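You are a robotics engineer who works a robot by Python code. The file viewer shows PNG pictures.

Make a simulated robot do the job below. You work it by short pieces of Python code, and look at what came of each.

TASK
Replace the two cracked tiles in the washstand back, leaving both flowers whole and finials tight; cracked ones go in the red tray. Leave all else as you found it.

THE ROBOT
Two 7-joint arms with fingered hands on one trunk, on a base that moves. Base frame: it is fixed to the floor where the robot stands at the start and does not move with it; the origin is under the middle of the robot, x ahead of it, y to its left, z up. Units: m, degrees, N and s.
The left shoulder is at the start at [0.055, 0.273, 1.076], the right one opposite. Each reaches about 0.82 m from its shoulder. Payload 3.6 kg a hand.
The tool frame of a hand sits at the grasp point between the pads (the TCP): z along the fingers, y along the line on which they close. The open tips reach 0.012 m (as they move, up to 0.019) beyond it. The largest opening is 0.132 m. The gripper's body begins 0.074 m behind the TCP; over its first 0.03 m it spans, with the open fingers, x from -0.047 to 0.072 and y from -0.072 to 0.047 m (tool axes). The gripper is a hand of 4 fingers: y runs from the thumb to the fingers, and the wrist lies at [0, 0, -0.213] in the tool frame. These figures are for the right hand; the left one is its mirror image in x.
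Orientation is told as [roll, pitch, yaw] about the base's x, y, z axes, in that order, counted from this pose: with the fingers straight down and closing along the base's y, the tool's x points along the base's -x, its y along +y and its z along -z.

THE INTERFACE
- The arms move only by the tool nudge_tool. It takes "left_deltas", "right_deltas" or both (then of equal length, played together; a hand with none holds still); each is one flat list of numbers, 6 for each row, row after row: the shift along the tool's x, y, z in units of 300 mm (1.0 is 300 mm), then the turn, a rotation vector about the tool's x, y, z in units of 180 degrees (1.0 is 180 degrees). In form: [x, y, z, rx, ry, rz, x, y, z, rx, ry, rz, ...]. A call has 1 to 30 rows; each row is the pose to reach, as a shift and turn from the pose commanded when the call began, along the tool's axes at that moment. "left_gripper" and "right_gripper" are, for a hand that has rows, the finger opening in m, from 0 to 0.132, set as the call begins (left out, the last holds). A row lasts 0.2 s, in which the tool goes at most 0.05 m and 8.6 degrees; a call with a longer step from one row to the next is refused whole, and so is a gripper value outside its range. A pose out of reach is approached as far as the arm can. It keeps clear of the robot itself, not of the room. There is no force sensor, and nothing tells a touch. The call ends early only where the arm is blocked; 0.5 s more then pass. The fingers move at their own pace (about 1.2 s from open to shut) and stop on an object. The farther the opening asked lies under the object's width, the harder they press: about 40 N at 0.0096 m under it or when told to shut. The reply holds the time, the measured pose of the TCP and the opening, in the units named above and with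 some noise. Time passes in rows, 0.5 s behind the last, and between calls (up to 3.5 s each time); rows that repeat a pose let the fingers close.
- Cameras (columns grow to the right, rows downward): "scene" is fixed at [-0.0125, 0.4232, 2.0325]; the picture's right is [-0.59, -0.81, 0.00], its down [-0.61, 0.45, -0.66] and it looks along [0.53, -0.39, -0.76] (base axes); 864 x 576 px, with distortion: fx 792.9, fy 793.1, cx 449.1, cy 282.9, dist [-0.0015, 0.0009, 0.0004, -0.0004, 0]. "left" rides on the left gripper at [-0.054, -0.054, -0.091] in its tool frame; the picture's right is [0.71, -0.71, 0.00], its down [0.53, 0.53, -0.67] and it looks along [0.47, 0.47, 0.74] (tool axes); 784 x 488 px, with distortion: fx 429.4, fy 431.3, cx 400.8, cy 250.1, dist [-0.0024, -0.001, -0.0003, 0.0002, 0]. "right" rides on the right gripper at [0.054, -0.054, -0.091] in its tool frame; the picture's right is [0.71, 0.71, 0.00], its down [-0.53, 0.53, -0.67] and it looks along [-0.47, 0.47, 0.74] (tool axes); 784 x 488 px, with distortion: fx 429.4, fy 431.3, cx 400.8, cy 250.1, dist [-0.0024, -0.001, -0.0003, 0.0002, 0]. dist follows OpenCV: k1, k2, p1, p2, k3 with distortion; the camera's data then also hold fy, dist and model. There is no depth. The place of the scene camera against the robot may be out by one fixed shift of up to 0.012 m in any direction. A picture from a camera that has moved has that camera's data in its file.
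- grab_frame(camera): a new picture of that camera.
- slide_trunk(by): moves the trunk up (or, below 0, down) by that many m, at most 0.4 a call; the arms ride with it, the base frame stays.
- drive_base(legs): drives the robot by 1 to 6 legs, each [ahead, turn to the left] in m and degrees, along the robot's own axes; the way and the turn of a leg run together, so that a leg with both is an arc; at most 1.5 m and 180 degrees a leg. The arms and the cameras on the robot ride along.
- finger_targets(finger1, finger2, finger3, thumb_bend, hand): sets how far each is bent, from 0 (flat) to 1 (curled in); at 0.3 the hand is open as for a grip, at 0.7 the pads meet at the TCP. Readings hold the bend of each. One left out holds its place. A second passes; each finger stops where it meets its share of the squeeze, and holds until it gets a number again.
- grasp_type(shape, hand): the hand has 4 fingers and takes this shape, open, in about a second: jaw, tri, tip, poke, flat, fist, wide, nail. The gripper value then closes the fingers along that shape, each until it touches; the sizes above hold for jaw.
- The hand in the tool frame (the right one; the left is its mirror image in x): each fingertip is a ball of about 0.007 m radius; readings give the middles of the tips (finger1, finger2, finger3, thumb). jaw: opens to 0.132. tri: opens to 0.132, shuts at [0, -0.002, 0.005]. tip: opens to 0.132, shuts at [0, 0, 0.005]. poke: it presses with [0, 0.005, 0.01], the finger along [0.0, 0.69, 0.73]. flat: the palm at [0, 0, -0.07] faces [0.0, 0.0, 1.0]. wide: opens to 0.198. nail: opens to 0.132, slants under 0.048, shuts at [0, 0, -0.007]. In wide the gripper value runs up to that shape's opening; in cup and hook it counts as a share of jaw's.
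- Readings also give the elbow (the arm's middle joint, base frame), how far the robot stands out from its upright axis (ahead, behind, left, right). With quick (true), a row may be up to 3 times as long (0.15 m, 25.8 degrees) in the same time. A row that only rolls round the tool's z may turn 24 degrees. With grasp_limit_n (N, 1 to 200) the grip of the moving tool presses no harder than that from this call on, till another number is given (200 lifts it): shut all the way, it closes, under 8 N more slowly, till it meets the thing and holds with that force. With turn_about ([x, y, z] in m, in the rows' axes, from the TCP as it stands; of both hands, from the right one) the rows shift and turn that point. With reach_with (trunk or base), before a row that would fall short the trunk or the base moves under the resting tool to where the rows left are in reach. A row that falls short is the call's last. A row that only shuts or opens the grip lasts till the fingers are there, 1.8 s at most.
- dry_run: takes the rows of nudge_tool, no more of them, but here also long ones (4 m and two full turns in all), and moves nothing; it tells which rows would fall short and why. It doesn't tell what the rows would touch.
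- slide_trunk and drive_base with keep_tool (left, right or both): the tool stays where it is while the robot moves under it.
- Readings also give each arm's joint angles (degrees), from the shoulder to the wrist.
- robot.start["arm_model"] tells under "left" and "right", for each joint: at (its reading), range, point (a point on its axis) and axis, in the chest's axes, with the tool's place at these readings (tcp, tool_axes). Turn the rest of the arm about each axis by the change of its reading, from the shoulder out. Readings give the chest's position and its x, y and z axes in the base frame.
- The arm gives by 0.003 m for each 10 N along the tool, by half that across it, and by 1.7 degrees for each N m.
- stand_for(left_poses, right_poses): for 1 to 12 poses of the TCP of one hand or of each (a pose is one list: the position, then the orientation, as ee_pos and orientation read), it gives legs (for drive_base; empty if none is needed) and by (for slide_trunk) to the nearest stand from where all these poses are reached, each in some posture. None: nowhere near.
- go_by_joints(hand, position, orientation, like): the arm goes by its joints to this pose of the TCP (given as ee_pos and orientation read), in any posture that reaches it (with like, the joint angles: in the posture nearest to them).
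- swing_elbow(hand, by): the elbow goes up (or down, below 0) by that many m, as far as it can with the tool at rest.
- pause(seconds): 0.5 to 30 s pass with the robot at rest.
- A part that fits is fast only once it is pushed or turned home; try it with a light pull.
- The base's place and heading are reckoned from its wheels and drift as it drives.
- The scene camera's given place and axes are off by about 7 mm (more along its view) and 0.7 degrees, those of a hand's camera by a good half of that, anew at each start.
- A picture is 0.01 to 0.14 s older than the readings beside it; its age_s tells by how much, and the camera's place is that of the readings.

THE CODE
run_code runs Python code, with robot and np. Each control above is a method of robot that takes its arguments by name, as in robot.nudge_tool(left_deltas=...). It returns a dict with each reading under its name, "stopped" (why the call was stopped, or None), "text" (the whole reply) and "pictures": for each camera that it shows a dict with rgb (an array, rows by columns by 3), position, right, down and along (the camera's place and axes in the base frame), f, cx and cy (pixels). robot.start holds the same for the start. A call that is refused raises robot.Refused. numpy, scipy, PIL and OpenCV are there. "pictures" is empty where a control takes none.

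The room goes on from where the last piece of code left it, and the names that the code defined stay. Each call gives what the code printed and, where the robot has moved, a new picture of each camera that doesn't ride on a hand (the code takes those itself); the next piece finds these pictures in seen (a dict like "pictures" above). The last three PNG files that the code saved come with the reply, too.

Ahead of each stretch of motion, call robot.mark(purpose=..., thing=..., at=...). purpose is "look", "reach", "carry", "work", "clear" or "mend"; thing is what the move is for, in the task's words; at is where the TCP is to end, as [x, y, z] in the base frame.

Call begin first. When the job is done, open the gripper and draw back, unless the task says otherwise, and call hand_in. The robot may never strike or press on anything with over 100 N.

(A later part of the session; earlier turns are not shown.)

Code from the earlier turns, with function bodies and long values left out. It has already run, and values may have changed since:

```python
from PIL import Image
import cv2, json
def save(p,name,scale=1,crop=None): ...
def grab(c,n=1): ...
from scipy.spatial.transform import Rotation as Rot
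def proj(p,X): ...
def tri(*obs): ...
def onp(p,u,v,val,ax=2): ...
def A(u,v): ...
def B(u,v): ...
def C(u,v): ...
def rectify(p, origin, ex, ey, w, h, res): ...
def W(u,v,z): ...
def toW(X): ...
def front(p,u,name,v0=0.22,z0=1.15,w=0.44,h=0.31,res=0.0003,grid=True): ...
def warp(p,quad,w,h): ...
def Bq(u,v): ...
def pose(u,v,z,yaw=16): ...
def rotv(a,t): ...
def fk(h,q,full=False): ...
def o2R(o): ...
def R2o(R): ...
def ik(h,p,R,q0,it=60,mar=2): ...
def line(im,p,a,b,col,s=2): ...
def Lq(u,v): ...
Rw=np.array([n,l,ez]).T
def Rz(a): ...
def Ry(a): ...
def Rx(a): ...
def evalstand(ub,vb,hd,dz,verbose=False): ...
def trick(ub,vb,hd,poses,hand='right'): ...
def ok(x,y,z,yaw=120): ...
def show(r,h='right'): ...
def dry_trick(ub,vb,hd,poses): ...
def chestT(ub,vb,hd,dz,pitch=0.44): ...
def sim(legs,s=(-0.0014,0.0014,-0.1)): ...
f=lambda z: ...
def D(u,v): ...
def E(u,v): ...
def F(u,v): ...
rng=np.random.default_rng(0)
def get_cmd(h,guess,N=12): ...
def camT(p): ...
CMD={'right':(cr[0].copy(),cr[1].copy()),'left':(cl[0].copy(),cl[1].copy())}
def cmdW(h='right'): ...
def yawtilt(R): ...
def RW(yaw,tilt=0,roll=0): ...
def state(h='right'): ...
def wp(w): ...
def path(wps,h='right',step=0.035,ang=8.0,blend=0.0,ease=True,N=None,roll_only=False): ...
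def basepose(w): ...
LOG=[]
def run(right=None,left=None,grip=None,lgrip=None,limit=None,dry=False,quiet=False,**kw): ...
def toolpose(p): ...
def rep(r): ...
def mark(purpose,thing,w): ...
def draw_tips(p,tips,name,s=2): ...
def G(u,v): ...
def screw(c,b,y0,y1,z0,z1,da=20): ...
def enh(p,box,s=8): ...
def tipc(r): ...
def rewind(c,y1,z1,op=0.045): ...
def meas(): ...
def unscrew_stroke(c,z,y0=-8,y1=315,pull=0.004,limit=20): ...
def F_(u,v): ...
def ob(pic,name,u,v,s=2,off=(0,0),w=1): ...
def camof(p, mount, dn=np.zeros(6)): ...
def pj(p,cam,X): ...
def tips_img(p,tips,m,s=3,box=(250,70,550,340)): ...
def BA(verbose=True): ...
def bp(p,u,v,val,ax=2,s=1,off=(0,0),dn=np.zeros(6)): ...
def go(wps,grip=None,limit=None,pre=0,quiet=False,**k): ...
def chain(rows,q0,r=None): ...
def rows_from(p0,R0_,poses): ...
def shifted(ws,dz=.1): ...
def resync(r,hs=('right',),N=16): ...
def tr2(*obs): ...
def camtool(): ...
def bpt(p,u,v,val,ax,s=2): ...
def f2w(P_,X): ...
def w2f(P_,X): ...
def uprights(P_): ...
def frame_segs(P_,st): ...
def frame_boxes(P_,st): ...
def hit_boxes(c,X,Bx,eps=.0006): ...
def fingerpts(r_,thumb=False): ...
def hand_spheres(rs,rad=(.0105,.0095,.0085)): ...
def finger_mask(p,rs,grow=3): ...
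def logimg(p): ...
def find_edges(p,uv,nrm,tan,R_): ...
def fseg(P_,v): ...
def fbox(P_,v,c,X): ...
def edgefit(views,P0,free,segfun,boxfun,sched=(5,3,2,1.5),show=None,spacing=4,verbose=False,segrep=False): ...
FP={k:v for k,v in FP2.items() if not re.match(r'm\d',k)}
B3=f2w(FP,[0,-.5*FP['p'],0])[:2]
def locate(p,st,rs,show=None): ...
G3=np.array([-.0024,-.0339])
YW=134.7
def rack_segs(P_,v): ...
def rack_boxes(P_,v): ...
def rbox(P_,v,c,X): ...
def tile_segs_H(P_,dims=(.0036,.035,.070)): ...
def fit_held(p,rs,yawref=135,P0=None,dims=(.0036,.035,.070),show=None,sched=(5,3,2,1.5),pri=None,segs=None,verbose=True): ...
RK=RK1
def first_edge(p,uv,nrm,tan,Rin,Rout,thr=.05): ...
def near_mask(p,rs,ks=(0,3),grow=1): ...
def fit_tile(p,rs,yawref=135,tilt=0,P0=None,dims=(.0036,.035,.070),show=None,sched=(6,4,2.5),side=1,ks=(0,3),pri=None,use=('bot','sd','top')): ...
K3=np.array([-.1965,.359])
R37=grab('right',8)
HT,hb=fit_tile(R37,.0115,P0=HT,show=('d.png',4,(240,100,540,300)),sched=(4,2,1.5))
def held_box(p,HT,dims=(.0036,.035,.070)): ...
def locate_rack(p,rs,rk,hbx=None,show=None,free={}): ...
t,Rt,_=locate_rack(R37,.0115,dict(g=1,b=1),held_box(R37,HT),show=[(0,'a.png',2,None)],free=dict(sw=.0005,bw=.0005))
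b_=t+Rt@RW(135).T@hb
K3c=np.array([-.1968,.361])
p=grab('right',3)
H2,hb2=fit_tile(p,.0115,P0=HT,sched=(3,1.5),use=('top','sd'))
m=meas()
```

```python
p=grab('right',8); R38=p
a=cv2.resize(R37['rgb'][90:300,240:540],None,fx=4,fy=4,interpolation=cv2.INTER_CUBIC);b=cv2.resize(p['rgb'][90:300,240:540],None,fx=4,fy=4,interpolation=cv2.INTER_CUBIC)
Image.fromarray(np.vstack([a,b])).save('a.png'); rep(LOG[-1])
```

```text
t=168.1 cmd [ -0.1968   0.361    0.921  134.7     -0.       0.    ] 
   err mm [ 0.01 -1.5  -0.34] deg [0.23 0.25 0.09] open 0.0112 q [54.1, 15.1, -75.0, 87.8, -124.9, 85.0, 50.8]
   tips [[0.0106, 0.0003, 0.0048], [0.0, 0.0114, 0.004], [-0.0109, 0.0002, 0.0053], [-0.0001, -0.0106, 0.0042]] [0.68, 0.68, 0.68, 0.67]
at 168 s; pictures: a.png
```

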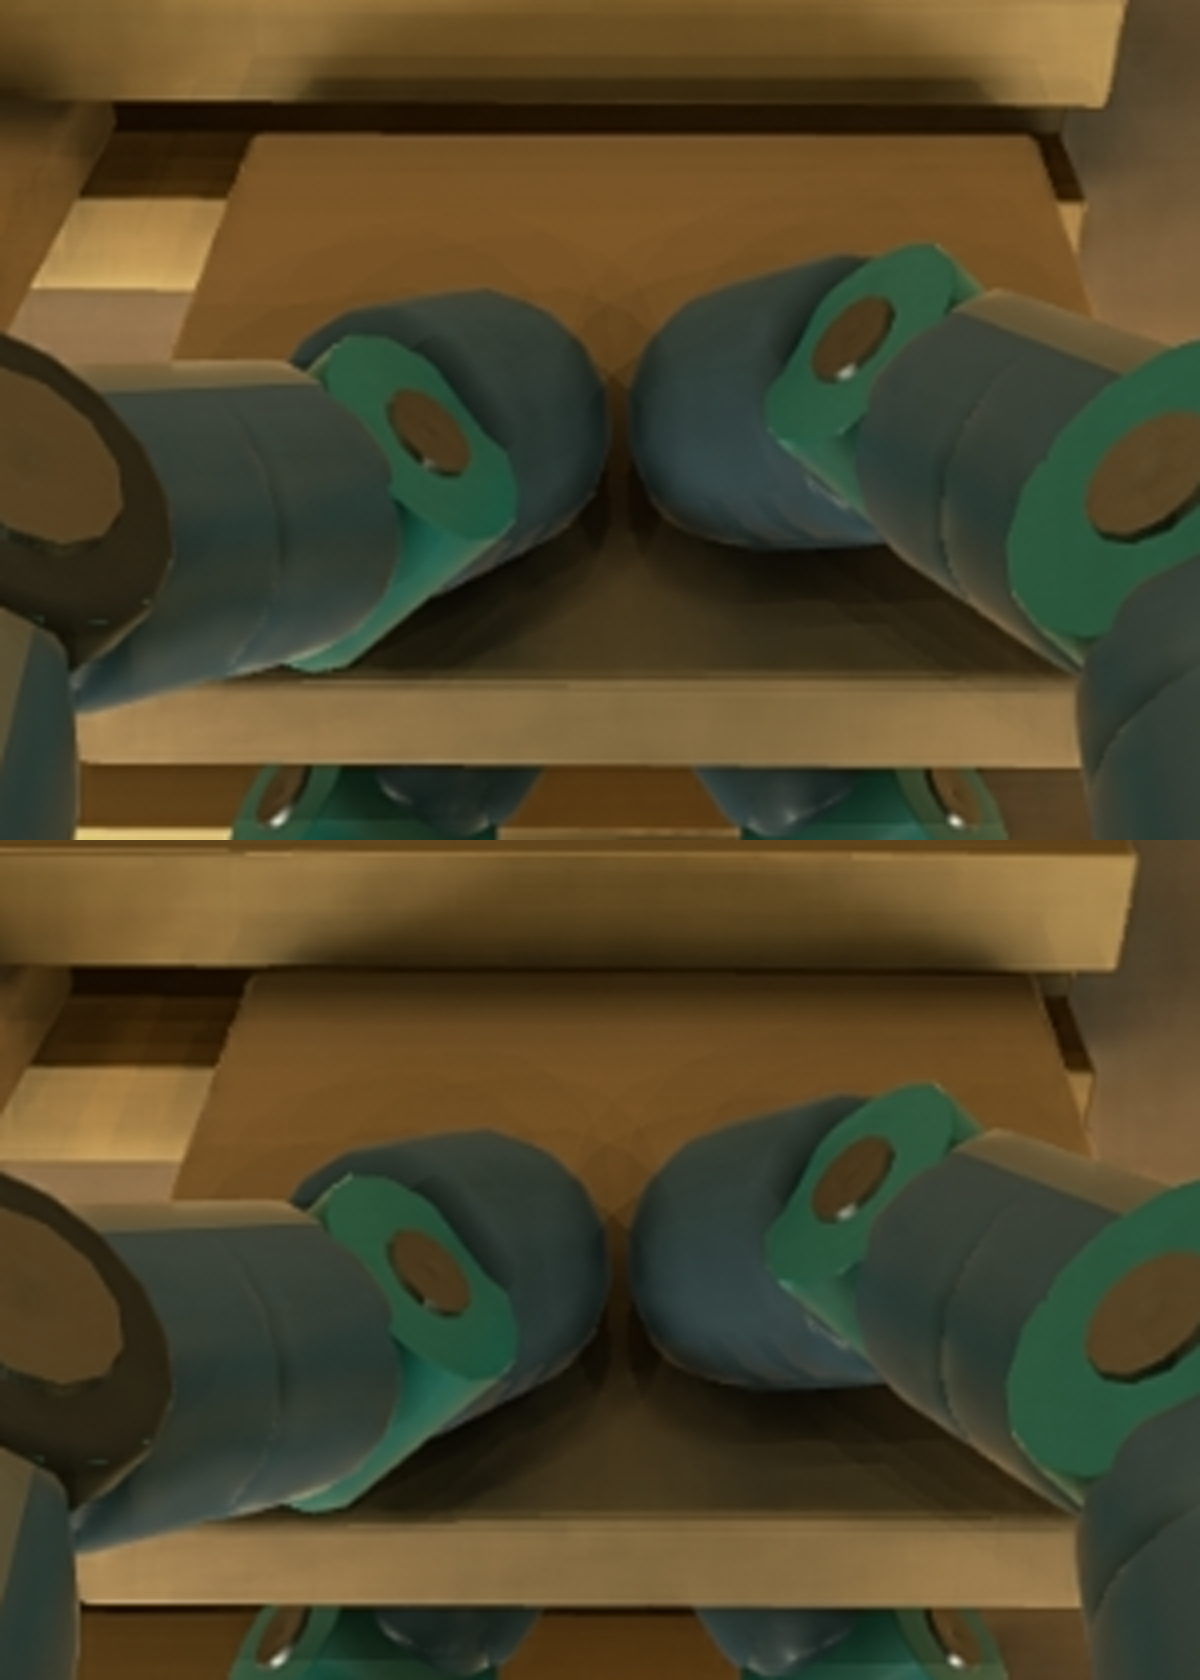

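```python
def shift(pa,pb,box):
    a=cv2.Sobel(logimg(pa).mean(2),cv2.CV_32F,0,1)[box[1]:box[3],box[0]:box[2]].mean(1);b=cv2.Sobel(logimg(pb).mean(2),cv2.CV_32F,0,1)[box[1]:box[3],box[0]:box[2]].mean(1)
    f=lambda g:(lambda i:i+.5*(abs(g[i-1])-abs(g[i+1]))/(abs(g[i-1])-2*abs(g[i])+abs(g[i+1])))(1+int(np.argmax(np.abs(g[1:-1]))))
    return f(b)-f(a)
r=run(path([(*K3c,.9095,YW)],step=0.004)); R39=grab('right',6); save(R39,'r.png',2)
print('top edge shift px',shift(R37,R39,(330,245,460,270)))
```

```text
t=169.6 cmd [ -0.1968   0.361    0.9095 134.7     -0.       0.    ] 
   err mm [-1.14  0.45 -0.54] deg [ 0.28  0.18 -0.02] open 0.0112 q [53.4, 14.4, -75.7, 86.1, -125.7, 83.7, 50.2]
   tips [[0.0106, 0.0003, 0.0048], [0.0007, 0.0108, 0.0048], [-0.0109, 0.0002, 0.0053], [-0.0001, -0.0106, 0.0042]] [0.68, 0.68, 0.68, 0.67]
top edge shift px 0.53203106
at 170 s; pictures: scene, r.png
```

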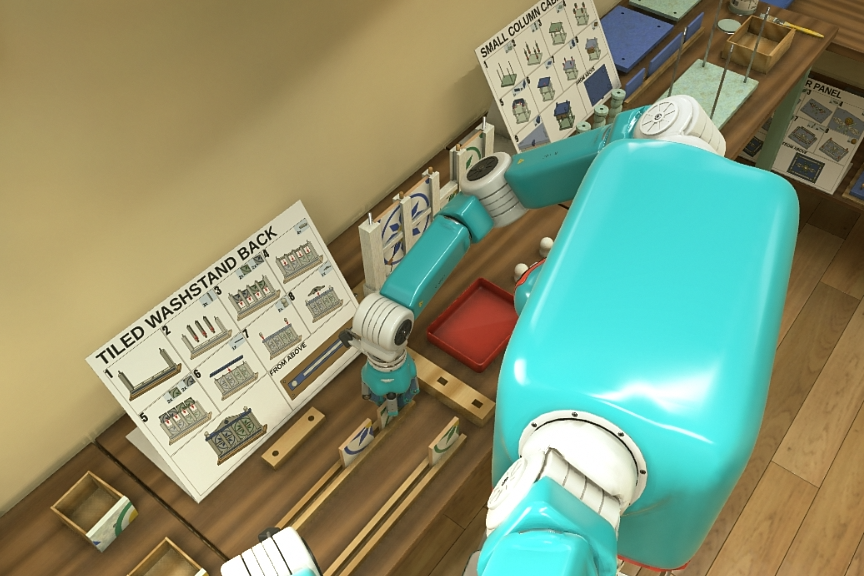

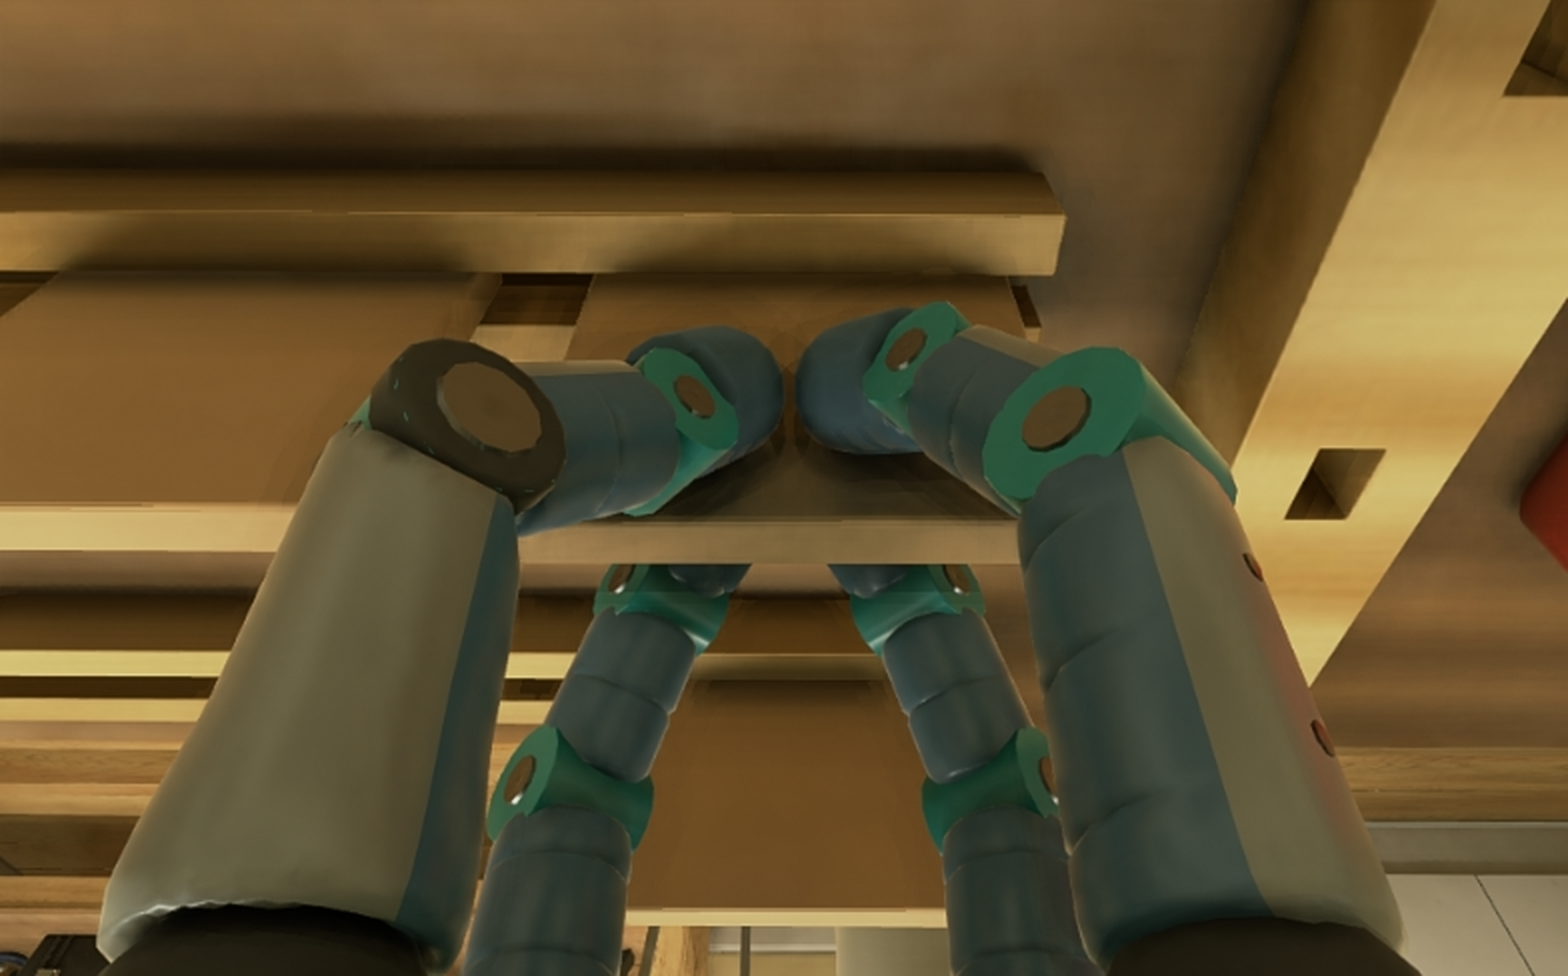

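```python
def boxdist(X,Bx):
    return np.min([np.linalg.norm(np.maximum(np.maximum(np.array(lo)-X,X-np.array(hi)),0),axis=1)+np.minimum(np.max(np.maximum(np.array(lo)-X,X-np.array(hi)),axis=1),0) for lo,hi in Bx],axis=0)
def solid_boxes(st,skip=None):
    P_=dict(FP);st=dict(st)
    if skip: st[skip]=0
    Bx=[b for b in frame_boxes(P_,st) if b[0][2]<P_['zt']-1e-4]
    for vc,h,r_ in [(-.166,.027,.003),(-.083,.012,.004),(0,.012,.004),(.083,.012,.004),(.166,.027,.003)]: Bx.append(([-r_,vc-r_,P_['zt']],[r_,vc+r_,P_['zt']+h]))
    Bx+=[([-.021,-.19,.866],[.021,.19,P_['zs']]),([-.049,-.21,.85],[.049,.21,.866])]
    return Bx
def hand_parts(r2,rth,side=(.105,-.019)):
    parts={}
    H=hand_spheres([.05,r2,.05,rth],rad=(.009,.008,.0075));parts['back']=H[H[:,4]==1,:4];parts['thumb']=H[H[:,4]==3,:4]
    t=np.linspace(0,1,25);ln=np.c_[.033+(side[0]-.033)*t,0*t,-.076+(side[1]+.076)*t,.009-.002*t]
    parts['side']=np.vstack([ln,ln*[-1,1,1,1]]);parts['sidetip']=np.vstack([ln[-1],ln[-1]*[-1,1,1,1]])
    g=np.linspace(-1,1,23);X,Y=np.meshgrid(g,g);sq=np.c_[X.ravel(),Y.ravel()]
    lay=lambda q:np.vstack([np.c_[q,np.full(len(q),z),np.zeros(len(q))] for z in (-.07,-.078,-.086,-.095,-.114)])
    an=np.linspace(0,2*np.pi,60);parts['palm_cyl']=lay(np.vstack([sq[np.linalg.norm(sq,axis=1)<1]*.044,.044*np.c_[np.cos(an),np.sin(an)]]));parts['palm_box']=lay(sq*.044)
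    parts['cam']=np.array([[.06,-.06,-.096,.024]])
    return parts
def tcp_for(c,a,yc,yaw=270): return np.array(c)-RW(yaw,a)@np.array([0,yc,.005])
def clear(c,a,yc,half,st,bay,yaw=270):
    Rh=RW(yaw,a);t=tcp_for(c,a,yc,yaw);Bx=solid_boxes(st,bay)
    return {k:round(1e3*float((boxdist(t+P_[:,:3]@Rh.T,Bx)-P_[:,3]).min()),1) for k,P_ in hand_parts(yc+half,half-yc).items()}
print(RW(270,30))
for a in (28,32,36,40):
    for yc in (.0,.005,.009): print('slip',a,yc,clear([0,-.0415,.9792],a,yc,.018,{},3))
for a in (32,36,40,44):
    for yc in (.0,.005): print('tile',a,yc,clear([0,-.0415,.9665-.0106*np.tan(np.radians(a))],a,yc,.0106/np.cos(np.radians(a)),{},3))
```

```text
[[ 0.     0.866  0.5  ]
 [ 1.    -0.     0.   ]
 [ 0.     0.5   -0.866]]
slip 28 0.0 {'back': 21.5, 'thumb': 23.3, 'side': 0.7, 'sidetip': 0.7, 'palm_cyl': 1.1, 'palm_box': -2.5, 'cam': 65.0}
slip 28 0.005 {'back': 21.5, 'thumb': 23.3, 'side': 2.4, 'sidetip': 2.4, 'palm_cyl': 1.2, 'palm_box': -2.5, 'cam': 69.4}
slip 28 0.009 {'back': 21.5, 'thumb': 23.3, 'side': 4.0, 'sidetip': 4.0, 'palm_cyl': 2.7, 'palm_box': 0.3, 'cam': 72.9}
slip 32 0.0 {'back': 21.5, 'thumb': 23.2, 'side': 1.7, 'sidetip': 1.7, 'palm_cyl': 3.1, 'palm_box': -1.6, 'cam': 69.0}
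slip 32 0.005 {'back': 21.5, 'thumb': 23.2, 'side': 2.9, 'sidetip': 2.9, 'palm_cyl': 4.6, 'palm_box': 2.7, 'cam': 73.2}
slip 32 0.009 {'back': 21.5, 'thumb': 23.2, 'side': 4.7, 'sidetip': 4.7, 'palm_cyl': 7.2, 'palm_box': 3.1, 'cam': 76.6}
slip 36 0.0 {'back': 21.5, 'thumb': 23.2, 'side': 2.0, 'sidetip': 2.0, 'palm_cyl': 6.4, 'palm_box': 4.5, 'cam': 72.4}
slip 36 0.005 {'back': 21.5, 'thumb': 23.2, 'side': 3.4, 'sidetip': 3.4, 'palm_cyl': 9.1, 'palm_box': 5.5, 'cam': 76.5}
slip 36 0.009 {'back': 21.5, 'thumb': 23.2, 'side': 5.4, 'sidetip': 5.4, 'palm_cyl': 11.7, 'palm_box': 5.5, 'cam': 79.7}
slip 40 0.0 {'back': 21.5, 'thumb': 23.1, 'side': 2.3, 'sidetip': 2.3, 'palm_cyl': 10.8, 'palm_box': 8.2, 'cam': 75.4}
slip 40 0.005 {'back': 21.5, 'thumb': 23.1, 'side': 4.0, 'sidetip': 4.0, 'palm_cyl': 13.7, 'palm_box': 8.3, 'cam': 79.2}
slip 40 0.009 {'back': 21.5, 'thumb': 23.1, 'side': 6.1, 'sidetip': 6.1, 'palm_cyl': 16.5, 'palm_box': 10.0, 'cam': 82.3}
tile 32 0.0 {'back': 21.5, 'thumb': 23.0, 'side': -3.2, 'sidetip': -3.2, 'palm_cyl': 1.3, 'palm_box': -4.5, 'cam': 69.0}
tile 32 0.005 {'back': 21.5, 'thumb': 23.0, 'side': 1.1, 'sidetip': 1.1, 'palm_cyl': 4.4, 'palm_box': -4.5, 'cam': 73.2}
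tile 36 0.0 {'back': 21.5, 'thumb': 23.0, 'side': -1.8, 'sidetip': -1.8, 'palm_cyl': 5.5, 'palm_box': -3.3, 'cam': 72.4}
tile 36 0.005 {'back': 21.5, 'thumb': 23.0, 'side': 2.2, 'sidetip': 2.2, 'palm_cyl': 8.9, 'palm_box': 0.8, 'cam': 76.5}
tile 40 0.0 {'back': 21.5, 'thumb': 23.0, 'side': -0.5, 'sidetip': -0.5, 'palm_cyl': 10.3, 'palm_box': 2.7, 'cam': 75.4}
tile 40 0.005 {'back': 21.5, 'thumb': 23.0, 'side': 3.3, 'sidetip': 3.3, 'palm_cyl': 13.7, 'palm_box': 6.6, 'cam': 79.2}
tile 44 0.0 {'back': 21.5, 'thumb': 23.0, 'side': 0.8, 'sidetip': 0.8, 'palm_cyl': 15.4, 'palm_box': 8.7, 'cam': 77.8}
tile 44 0.005 {'back': 21.5, 'thumb': 23.0, 'side': 4.7, 'sidetip': 4.7, 'palm_cyl': 18.6, 'palm_box': 12.3, 'cam': 81.4}
at 170 s; pictures: none, as the robot has not moved
```

```python
def pinch(c,a,yc=.005,yaw=269.8,roll=0): return wp((*(np.array(c)-RW(yaw,a,roll)@np.array([0,yc,.005])),yaw,a,roll))
def along(a,d): return np.array([-np.sin(np.radians(a)),0,np.cos(np.radians(a))])*d
mark('clear','upper green tile of bay 3',(*K3c,0.95))
w=wp((*K3c,.9083,YW)); r=run([w,w,w],grip=0.036,quiet=True); R40=grab('right',5)
SL3=np.array([*B3,.9792])+np.array([-.0002,.0008,.0012])
mark('reach','slip of bay 3',pinch(SL3,36)[:3])
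wps=[(*K3c,.96,YW),(-.15,.17,1.07,200,12),pinch(SL3+along(36,.115),36)]
print(chain(path(wps,blend=[.02,.1],ang=8.4)+[pinch(SL3,36),pinch(SL3-[0,0,.022],40)],LOG[-1]['right_joint angles']).round(0)[-6:])
r=go(wps,blend=[.02,.1],ang=8.4)
r=robot.grasp_type(shape='wide',hand='right'); print(r['stopped'],r['right_fingertips'],r['right_bend'])
r=robot.finger_targets(finger2=.548,thumb_bend=.61,hand='right'); LOG.append(r); print(r['text'])
R41=grab('right',8); save(R40,'a.png',1); save(R41,'r.png',2)
```

```text
[[  62.   90.  -89.  140. -142.   64.  -65.    0.]
 [  61.   94.  -91.  139. -147.   59.  -73.    0.]
 [  60.   97.  -92.  138. -151.   55.  -80.    0.]
 [  59.   98.  -93.  138. -153.   54.  -82.    0.]
 [  54.   82.  -95.  114. -159.   45.  -79.    0.]
 [  22.   74.  -57.  112. -164.   51.  -95.    0.]]
t=175.2 cmd [ -0.0775  -0.0345   1.0745 269.8     36.      -0.    ] 
   err mm [ 1.72 -2.44  0.1 ] deg [ 0.09 -0.2   0.08] open 0.0379 q [57.1, 98.7, -89.5, 137.7, -151.4, 53.7, -83.7]
   tips [[0.0249, 0.0004, 0.0061], [0.0002, 0.0258, 0.0048], [-0.0249, 0.0001, 0.0043], [0.0002, -0.0247, 0.0057]] [0.59, 0.59, 0.59, 0.58]
None [[0.1031, 0.0001, -0.0155], [-0.0009, 0.1023, -0.0155], [-0.1034, 0.0004, -0.017], [0.0002, -0.1038, -0.0171]] [0.0, 0.0, 0.0, 0.05]
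time_s: 177.3
left_ee_pos: [0.276, 0.3966, 1.1501]
left_orientation: [0.0, 0.1, 30.8]
left_opening: 0.1318
left_shape: jaw
left_bend: [0.3, 0.3, 0.3, 0.3]
left_fingertips: [[-0.0731, 0.0003, 0.0053], [0.0, 0.0728, 0.0046], [0.0734, -0.0007, 0.0048], [0.0, -0.0727, 0.0051]]
left_joint angles: [24.8, 126.8, -42.9, 142.7, -76.6, 55.2, -55.7]
left_elbow: [0.0356, 0.3848, 1.5192]
right_ee_pos: [0.8447, -0.2671, 1.0753]
right_orientation: [36.0, 0.1, -74.1]
right_opening: 0.1048
right_shape: fingers
right_bend: [0.0, 0.26, 0.0, 0.3]
right_fingertips: [[0.1029, -0.0002, -0.017], [0.0002, 0.0762, 0.0039], [-0.1041, 0.0, -0.0184], [-0.0006, -0.0552, 0.011]]
right_joint angles: [57.1, 98.7, -89.5, 137.8, -151.4, 53.9, -83.6]
right_elbow: [0.6859, -0.5386, 1.4101]
trunk travel left (down, up): [-0.628, 0.048]
robot x, y, heading: [0.2983, -0.0889, 30.7]
stands out: [0.449, 0.256, 0.621, 0.657]
chest position: [0.3022, -0.0891, 1.3493]
chest axes: [[0.8592, 0.5117, -0.0011], [-0.5117, 0.8592, 0.0], [0.001, 0.0006, 1.0]]
at 177 s; pictures: scene, a.png, r.png
```

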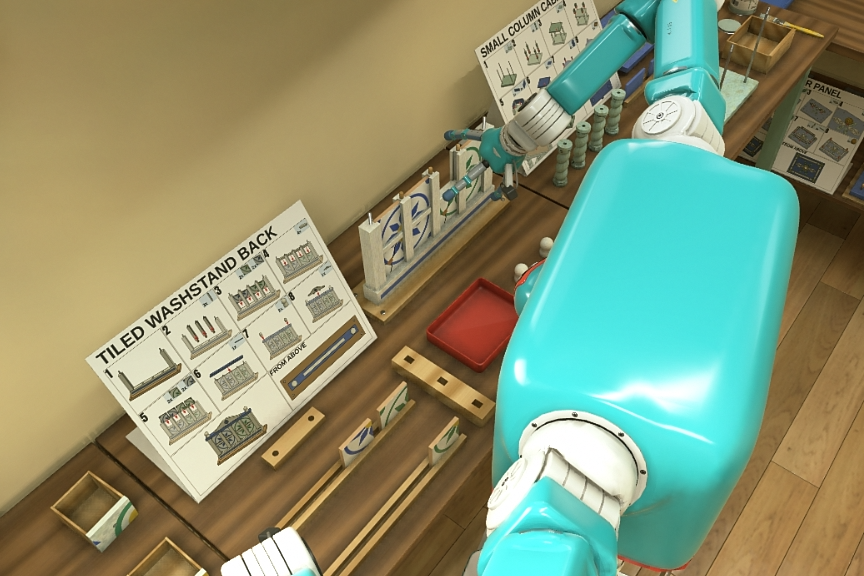

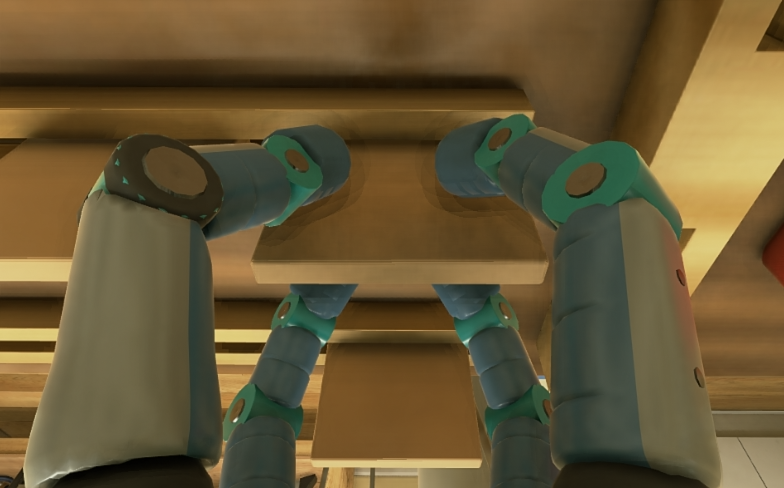

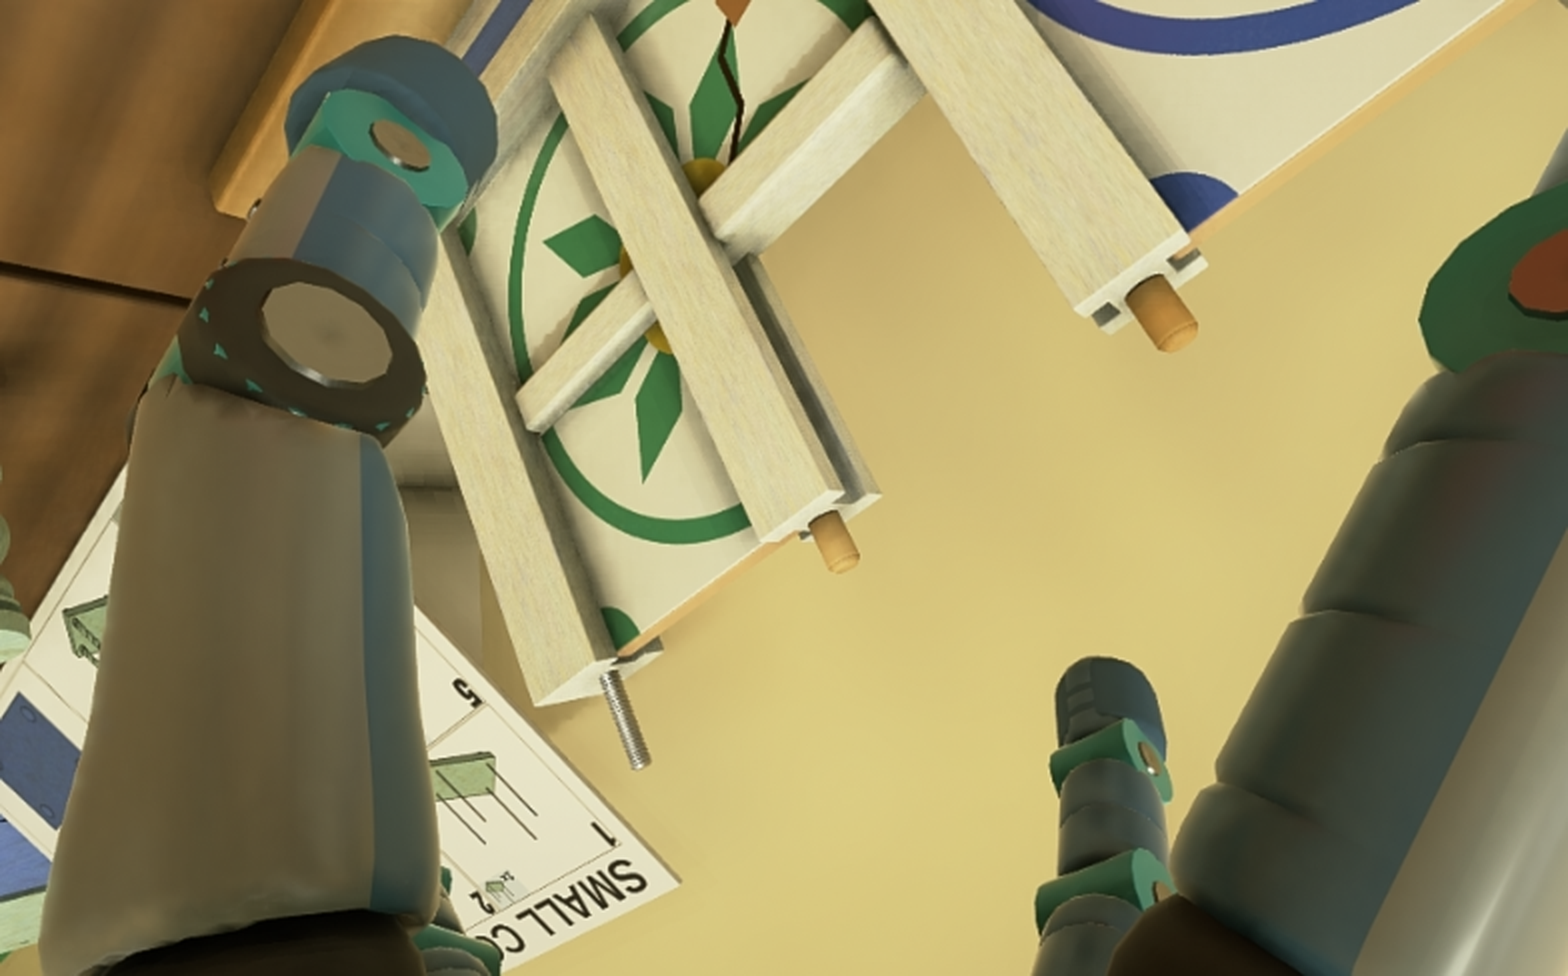

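```python
def true_tips(h='right'):
    out=[]
    for i in range(6):
        t=rng.uniform(-.01,.01,3)
        r=robot.dry_run(**{h+'_deltas':[float(x) for x in list(t/.3)+[0,0,0]]})
        out.append((np.array(r[h+' fingertips at the last pose, as now bent (base frame)'])-CMD[h][0])@CMD[h][1]-t)
    return np.mean(out,0)
TT=true_tips();print(TT)
R42=grab('right',8)
rs=[.104,TT[1,1],.104,-TT[3,1]]
locate(R42,{3:2},rs,show=[(0,'a.png',2,None)])
```

```text
[[ 0.1028 -0.0002 -0.017 ]
 [ 0.0003  0.076   0.0039]
 [-0.1042 -0.0002 -0.0181]
 [ 0.0001 -0.0553  0.0111]]
true tcp [-0.0765 -0.0365  1.0749] frame [-0.0737 -0.0429  1.0749] yaw -90.16 tilt 35.70 roll 0.19 true-cmd mm [ 1.03 -1.99  0.35]
at 177 s; pictures: scene, a.png
```

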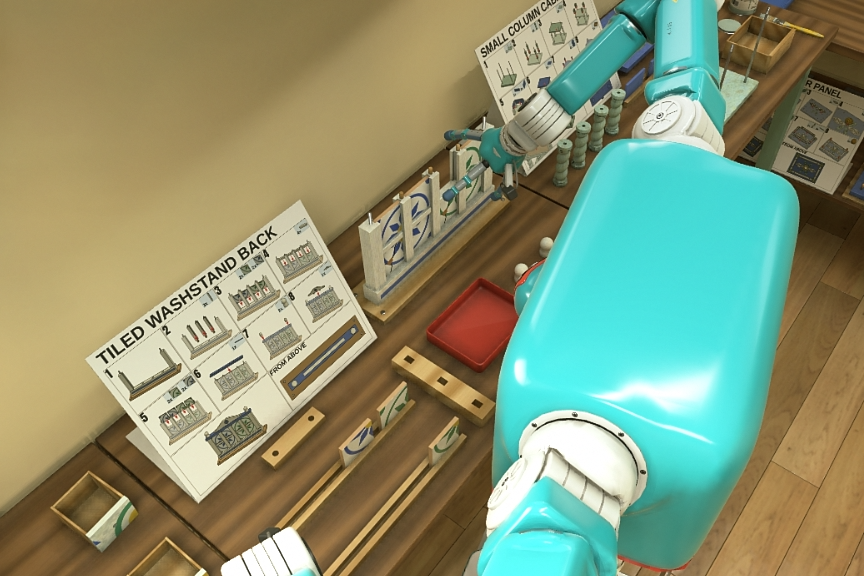

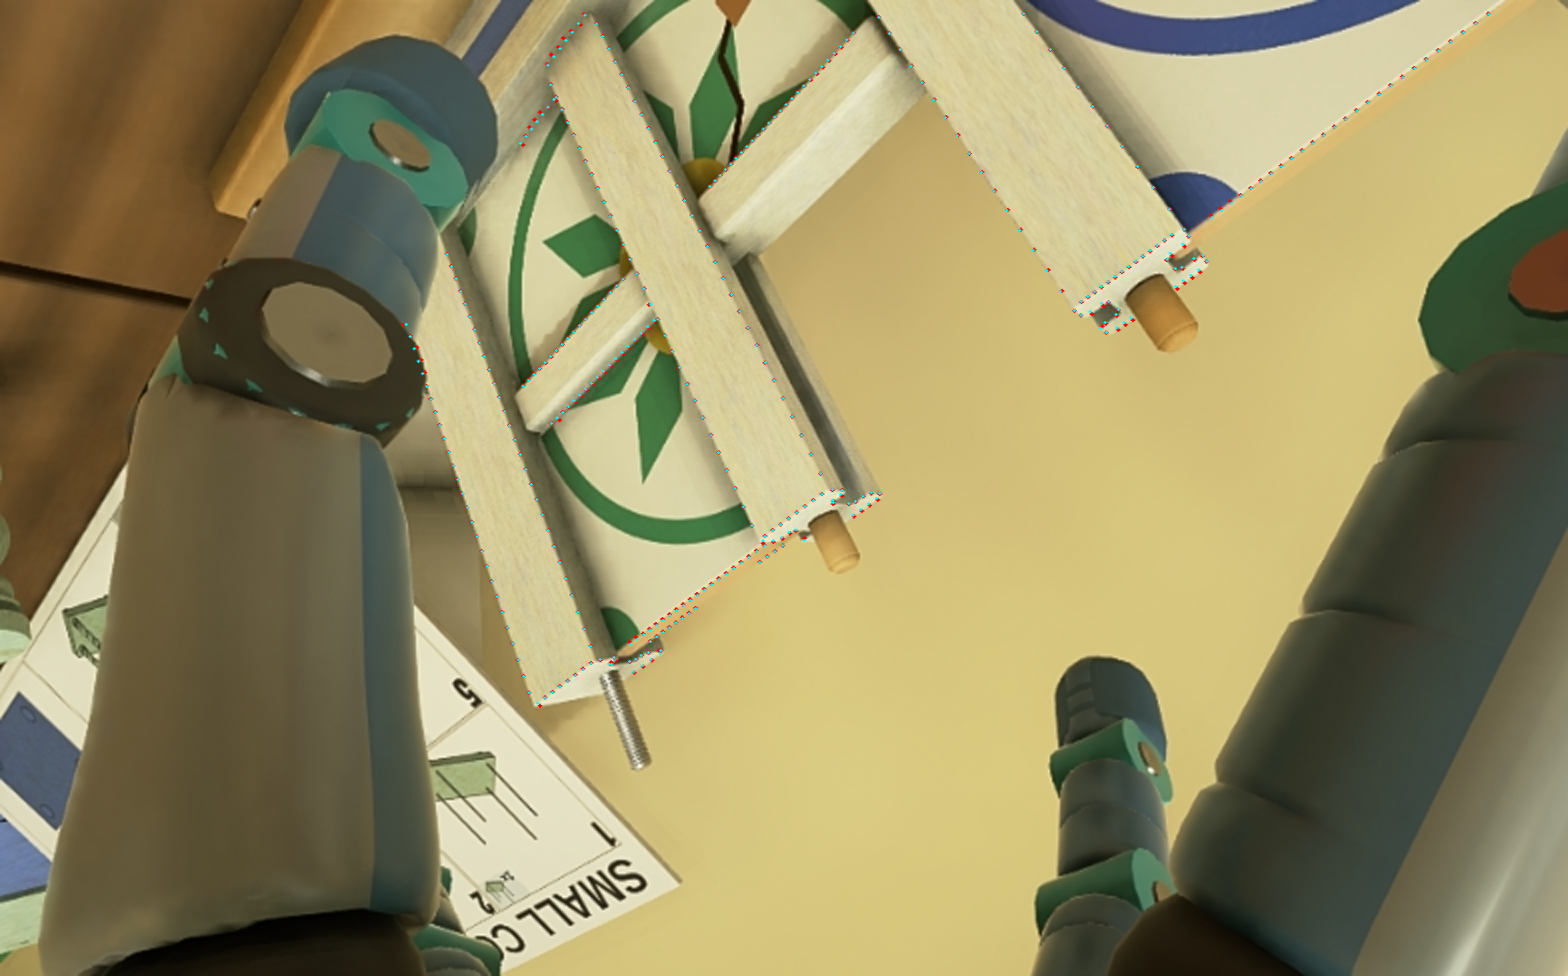

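```python
SL3=np.array([*B3,.9792])+np.array([-.0008,.0017,0.0])
r=go([pinch(SL3+along(36,.035),36)],step=0.016)
TT=true_tips();print(TT);R43=grab('right',6);locate(R43,{3:2},[.104,TT[1,1],.104,-TT[3,1]]);save(R43,'r.png',2)
```

```text
t=179.2 cmd [ -0.0311  -0.0336   1.0086 269.8     36.      -0.    ] 
   err mm [ 0.45 -1.74 -1.54] deg [-0.03 -0.07 -0.02] open 0.0935 q [54.8, 86.7, -93.0, 122.3, -157.2, 48.9, -80.7]
   tips [[0.1043, 0.0004, -0.0168], [0.0011, 0.0373, 0.0079], [-0.1041, 0.0, -0.0184], [-0.0002, -0.0212, 0.0061]] [0.0, 0.5, 0.0, 0.61]
[[ 0.1041 -0.0001 -0.017 ]
 [-0.0002  0.0379  0.0079]
 [-0.1038 -0.     -0.0179]
 [ 0.0002 -0.0221  0.0061]]
true tcp [-0.031  -0.0347  1.0075] frame [-0.0283 -0.041   1.0075] yaw -90.23 tilt 35.79 roll -0.07 true-cmd mm [ 0.08 -1.11 -1.09]
at 179 s; pictures: scene, r.png
```

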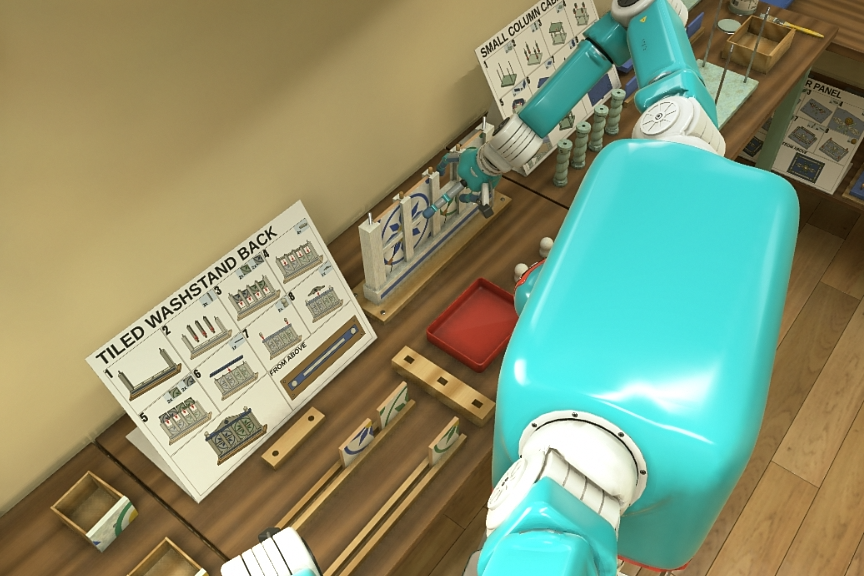

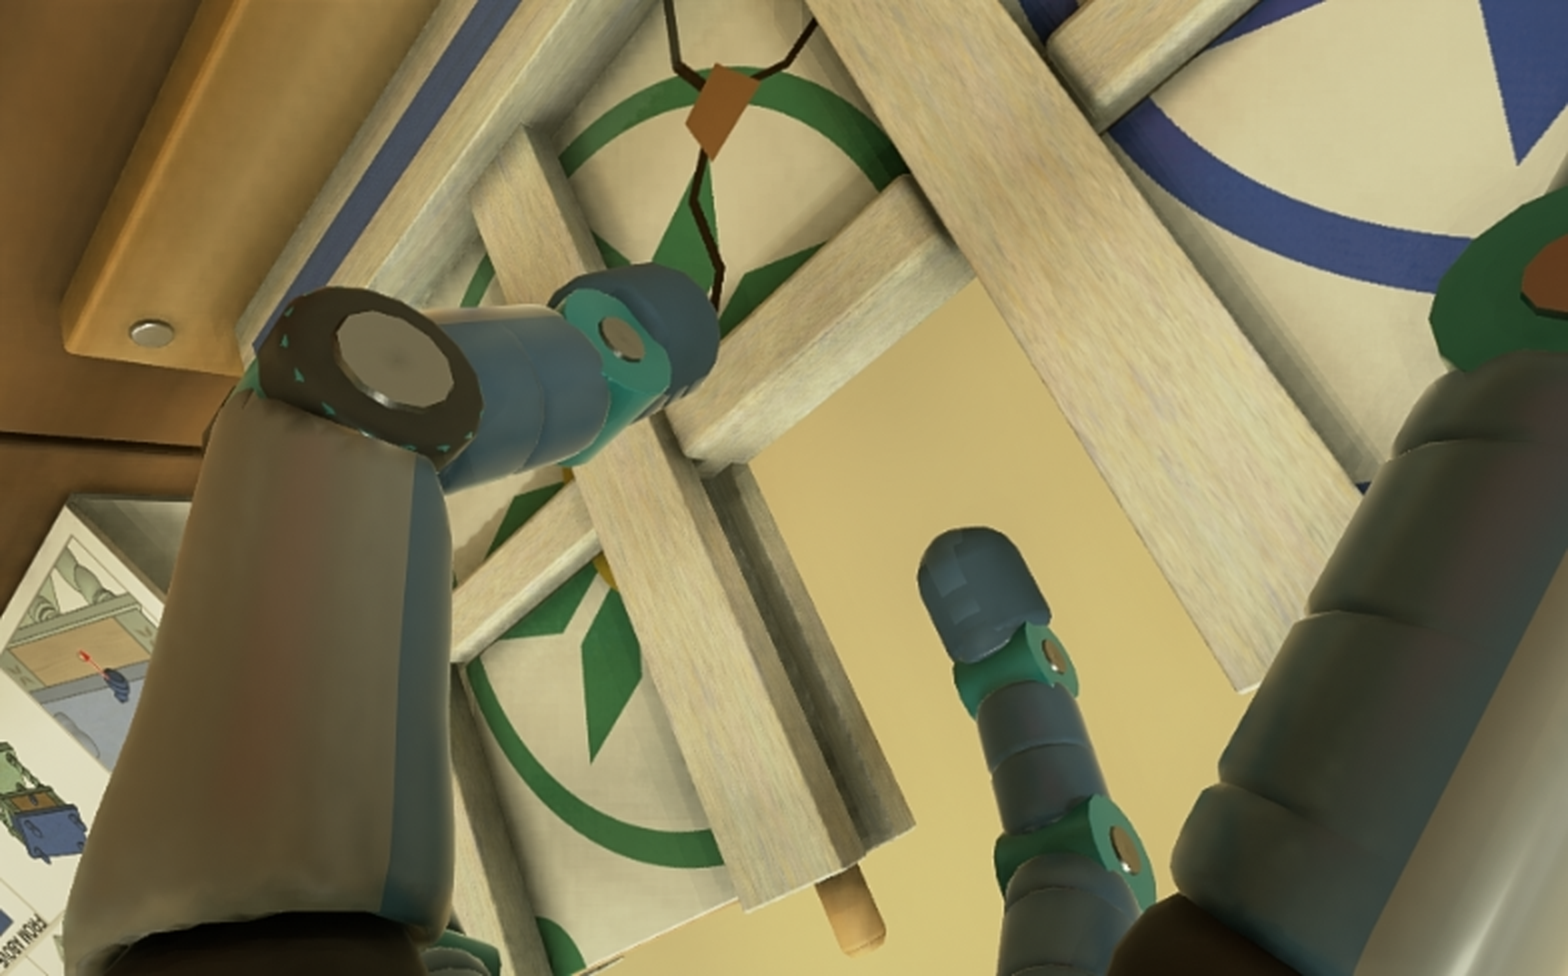

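```python
SL3=np.array([-.0028,-.0344,.9802])+along(36,.0013)
r=go([pinch(SL3,36)],step=0.009,limit=8)
TT=true_tips();print(TT);R44=grab('right',6);t,Rt=locate(R44,{3:2},[.104,TT[1,1],.104,-TT[3,1]]);save(R44,'a.png',2)
print('tips in frame',w2f(FP,t+TT@Rt.T))
print('slip centre in tool',Rt.T@(np.array([*B3,.9791])-t))
```

```text
t=180.7 cmd [ -0.0105  -0.0344   0.9824 269.8     36.      -0.    ] 
   err mm [-0.75 -1.61 -0.63] deg [ 0.07 -0.19  0.11] open 0.0939 q [53.2, 82.2, -92.9, 115.1, -158.1, 46.1, -80.8]
   tips [[0.1041, -0.0004, -0.0186], [0.0001, 0.0324, 0.0062], [-0.1041, 0.0, -0.0184], [-0.0002, -0.0212, 0.0061]] [0.0, 0.54, 0.0, 0.61]
[[ 0.104   0.     -0.018 ]
 [-0.0001  0.0331  0.0062]
 [-0.1039 -0.0001 -0.018 ]
 [-0.     -0.022   0.006 ]]
true tcp [-0.0109 -0.0354  0.9821] frame [-0.0081 -0.0416  0.9821] yaw -90.14 tilt 35.86 roll 0.06 true-cmd mm [-0.33 -0.99 -0.25]
tips in frame [[-0.0187  0.0624  0.997 ]
 [ 0.0223 -0.0417  0.9965]
 [-0.0187 -0.1456  0.9964]
 [-0.0224 -0.0416  0.9644]]
slip centre in tool [0.     0.0048 0.0072]
at 181 s; pictures: scene, a.png
```

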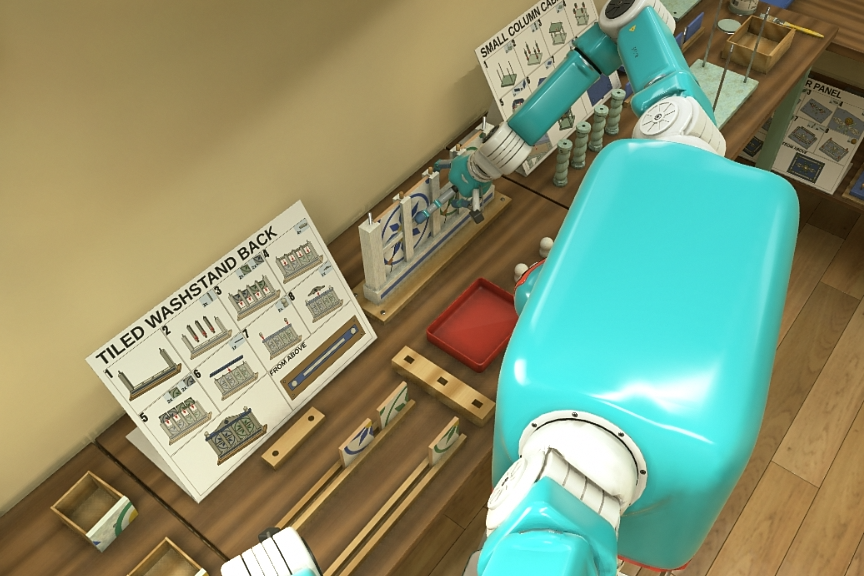

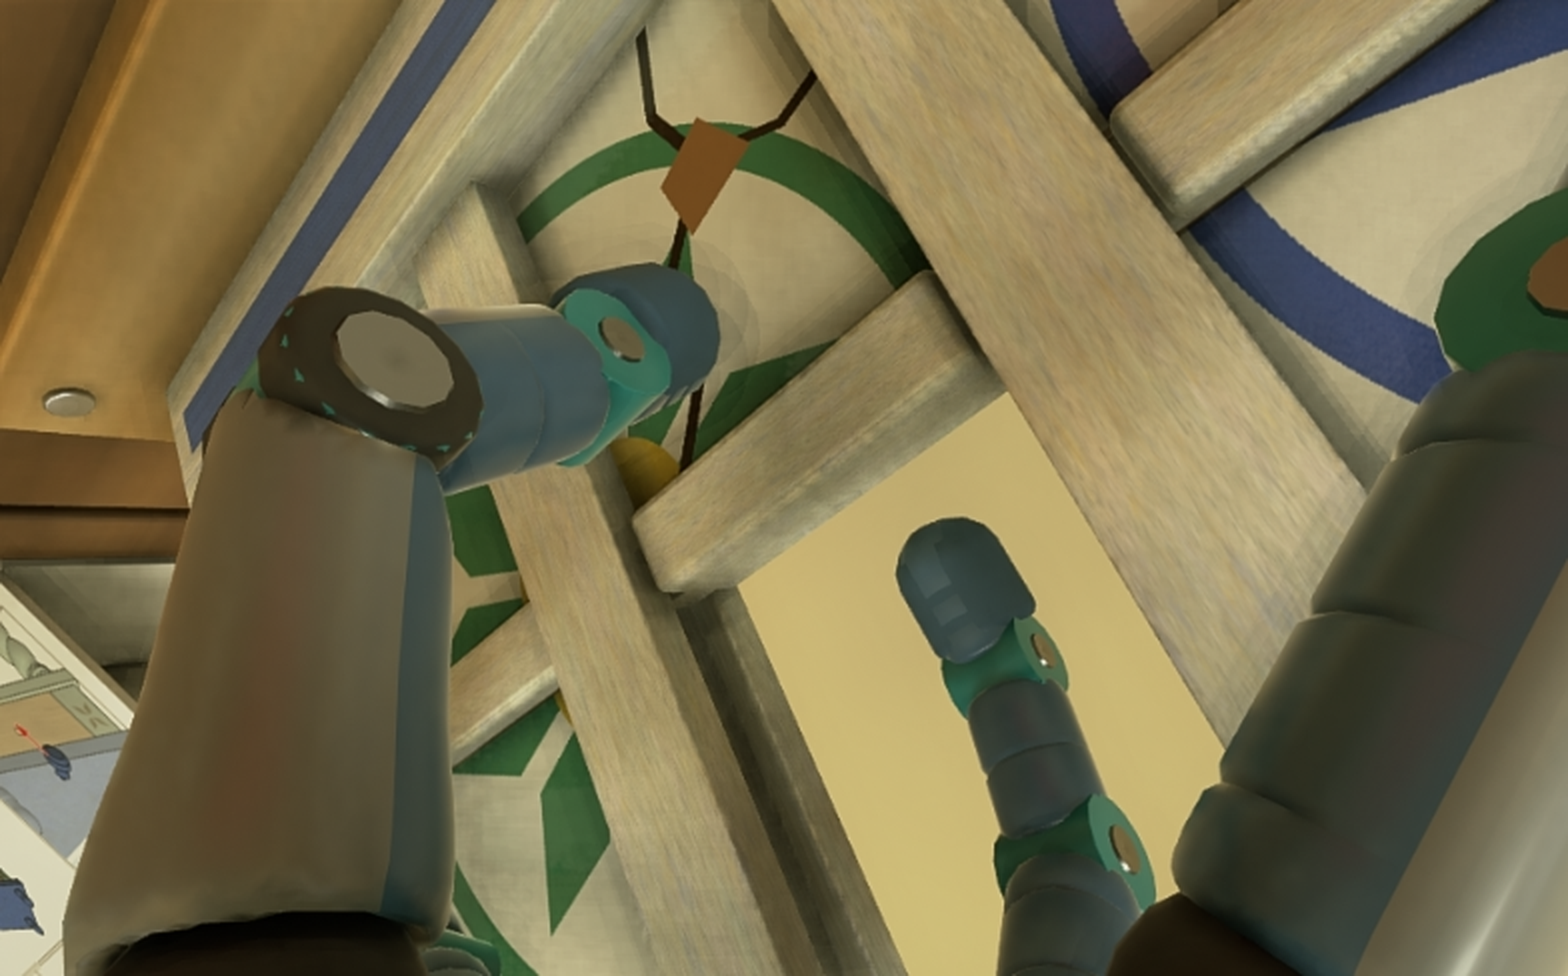

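```python
SL3=SL3-along(36,.0023)
r=run([pinch(SL3,36)],quiet=True,limit=8)
r=robot.finger_targets(finger2=.70,thumb_bend=.71,hand='right'); LOG.append(r); rep(r); print(true_tips())
R45=grab('right',6);save(R45,'r.png',2)
```

```text
t=182.5 cmd [ -0.0092  -0.0344   0.9805 269.8     36.      -0.    ] 
   err mm [-0.68 -0.61 -1.15] deg [-0.03 -0.14 -0.01] open 0.0919 q [53.2, 81.9, -92.9, 114.5, -158.0, 45.8, -80.9]
   tips [[0.1041, -0.0004, -0.0186], [0.0004, 0.0277, 0.0065], [-0.1041, 0.0, -0.0184], [0.0006, -0.0084, 0.0055]] [0.0, 0.56, 0.0, 0.69]
[[ 0.1042  0.0003 -0.0181]
 [-0.0002  0.0278  0.008 ]
 [-0.1038 -0.0001 -0.0178]
 [-0.0001 -0.0063  0.0049]]
at 183 s; pictures: scene, r.png
```

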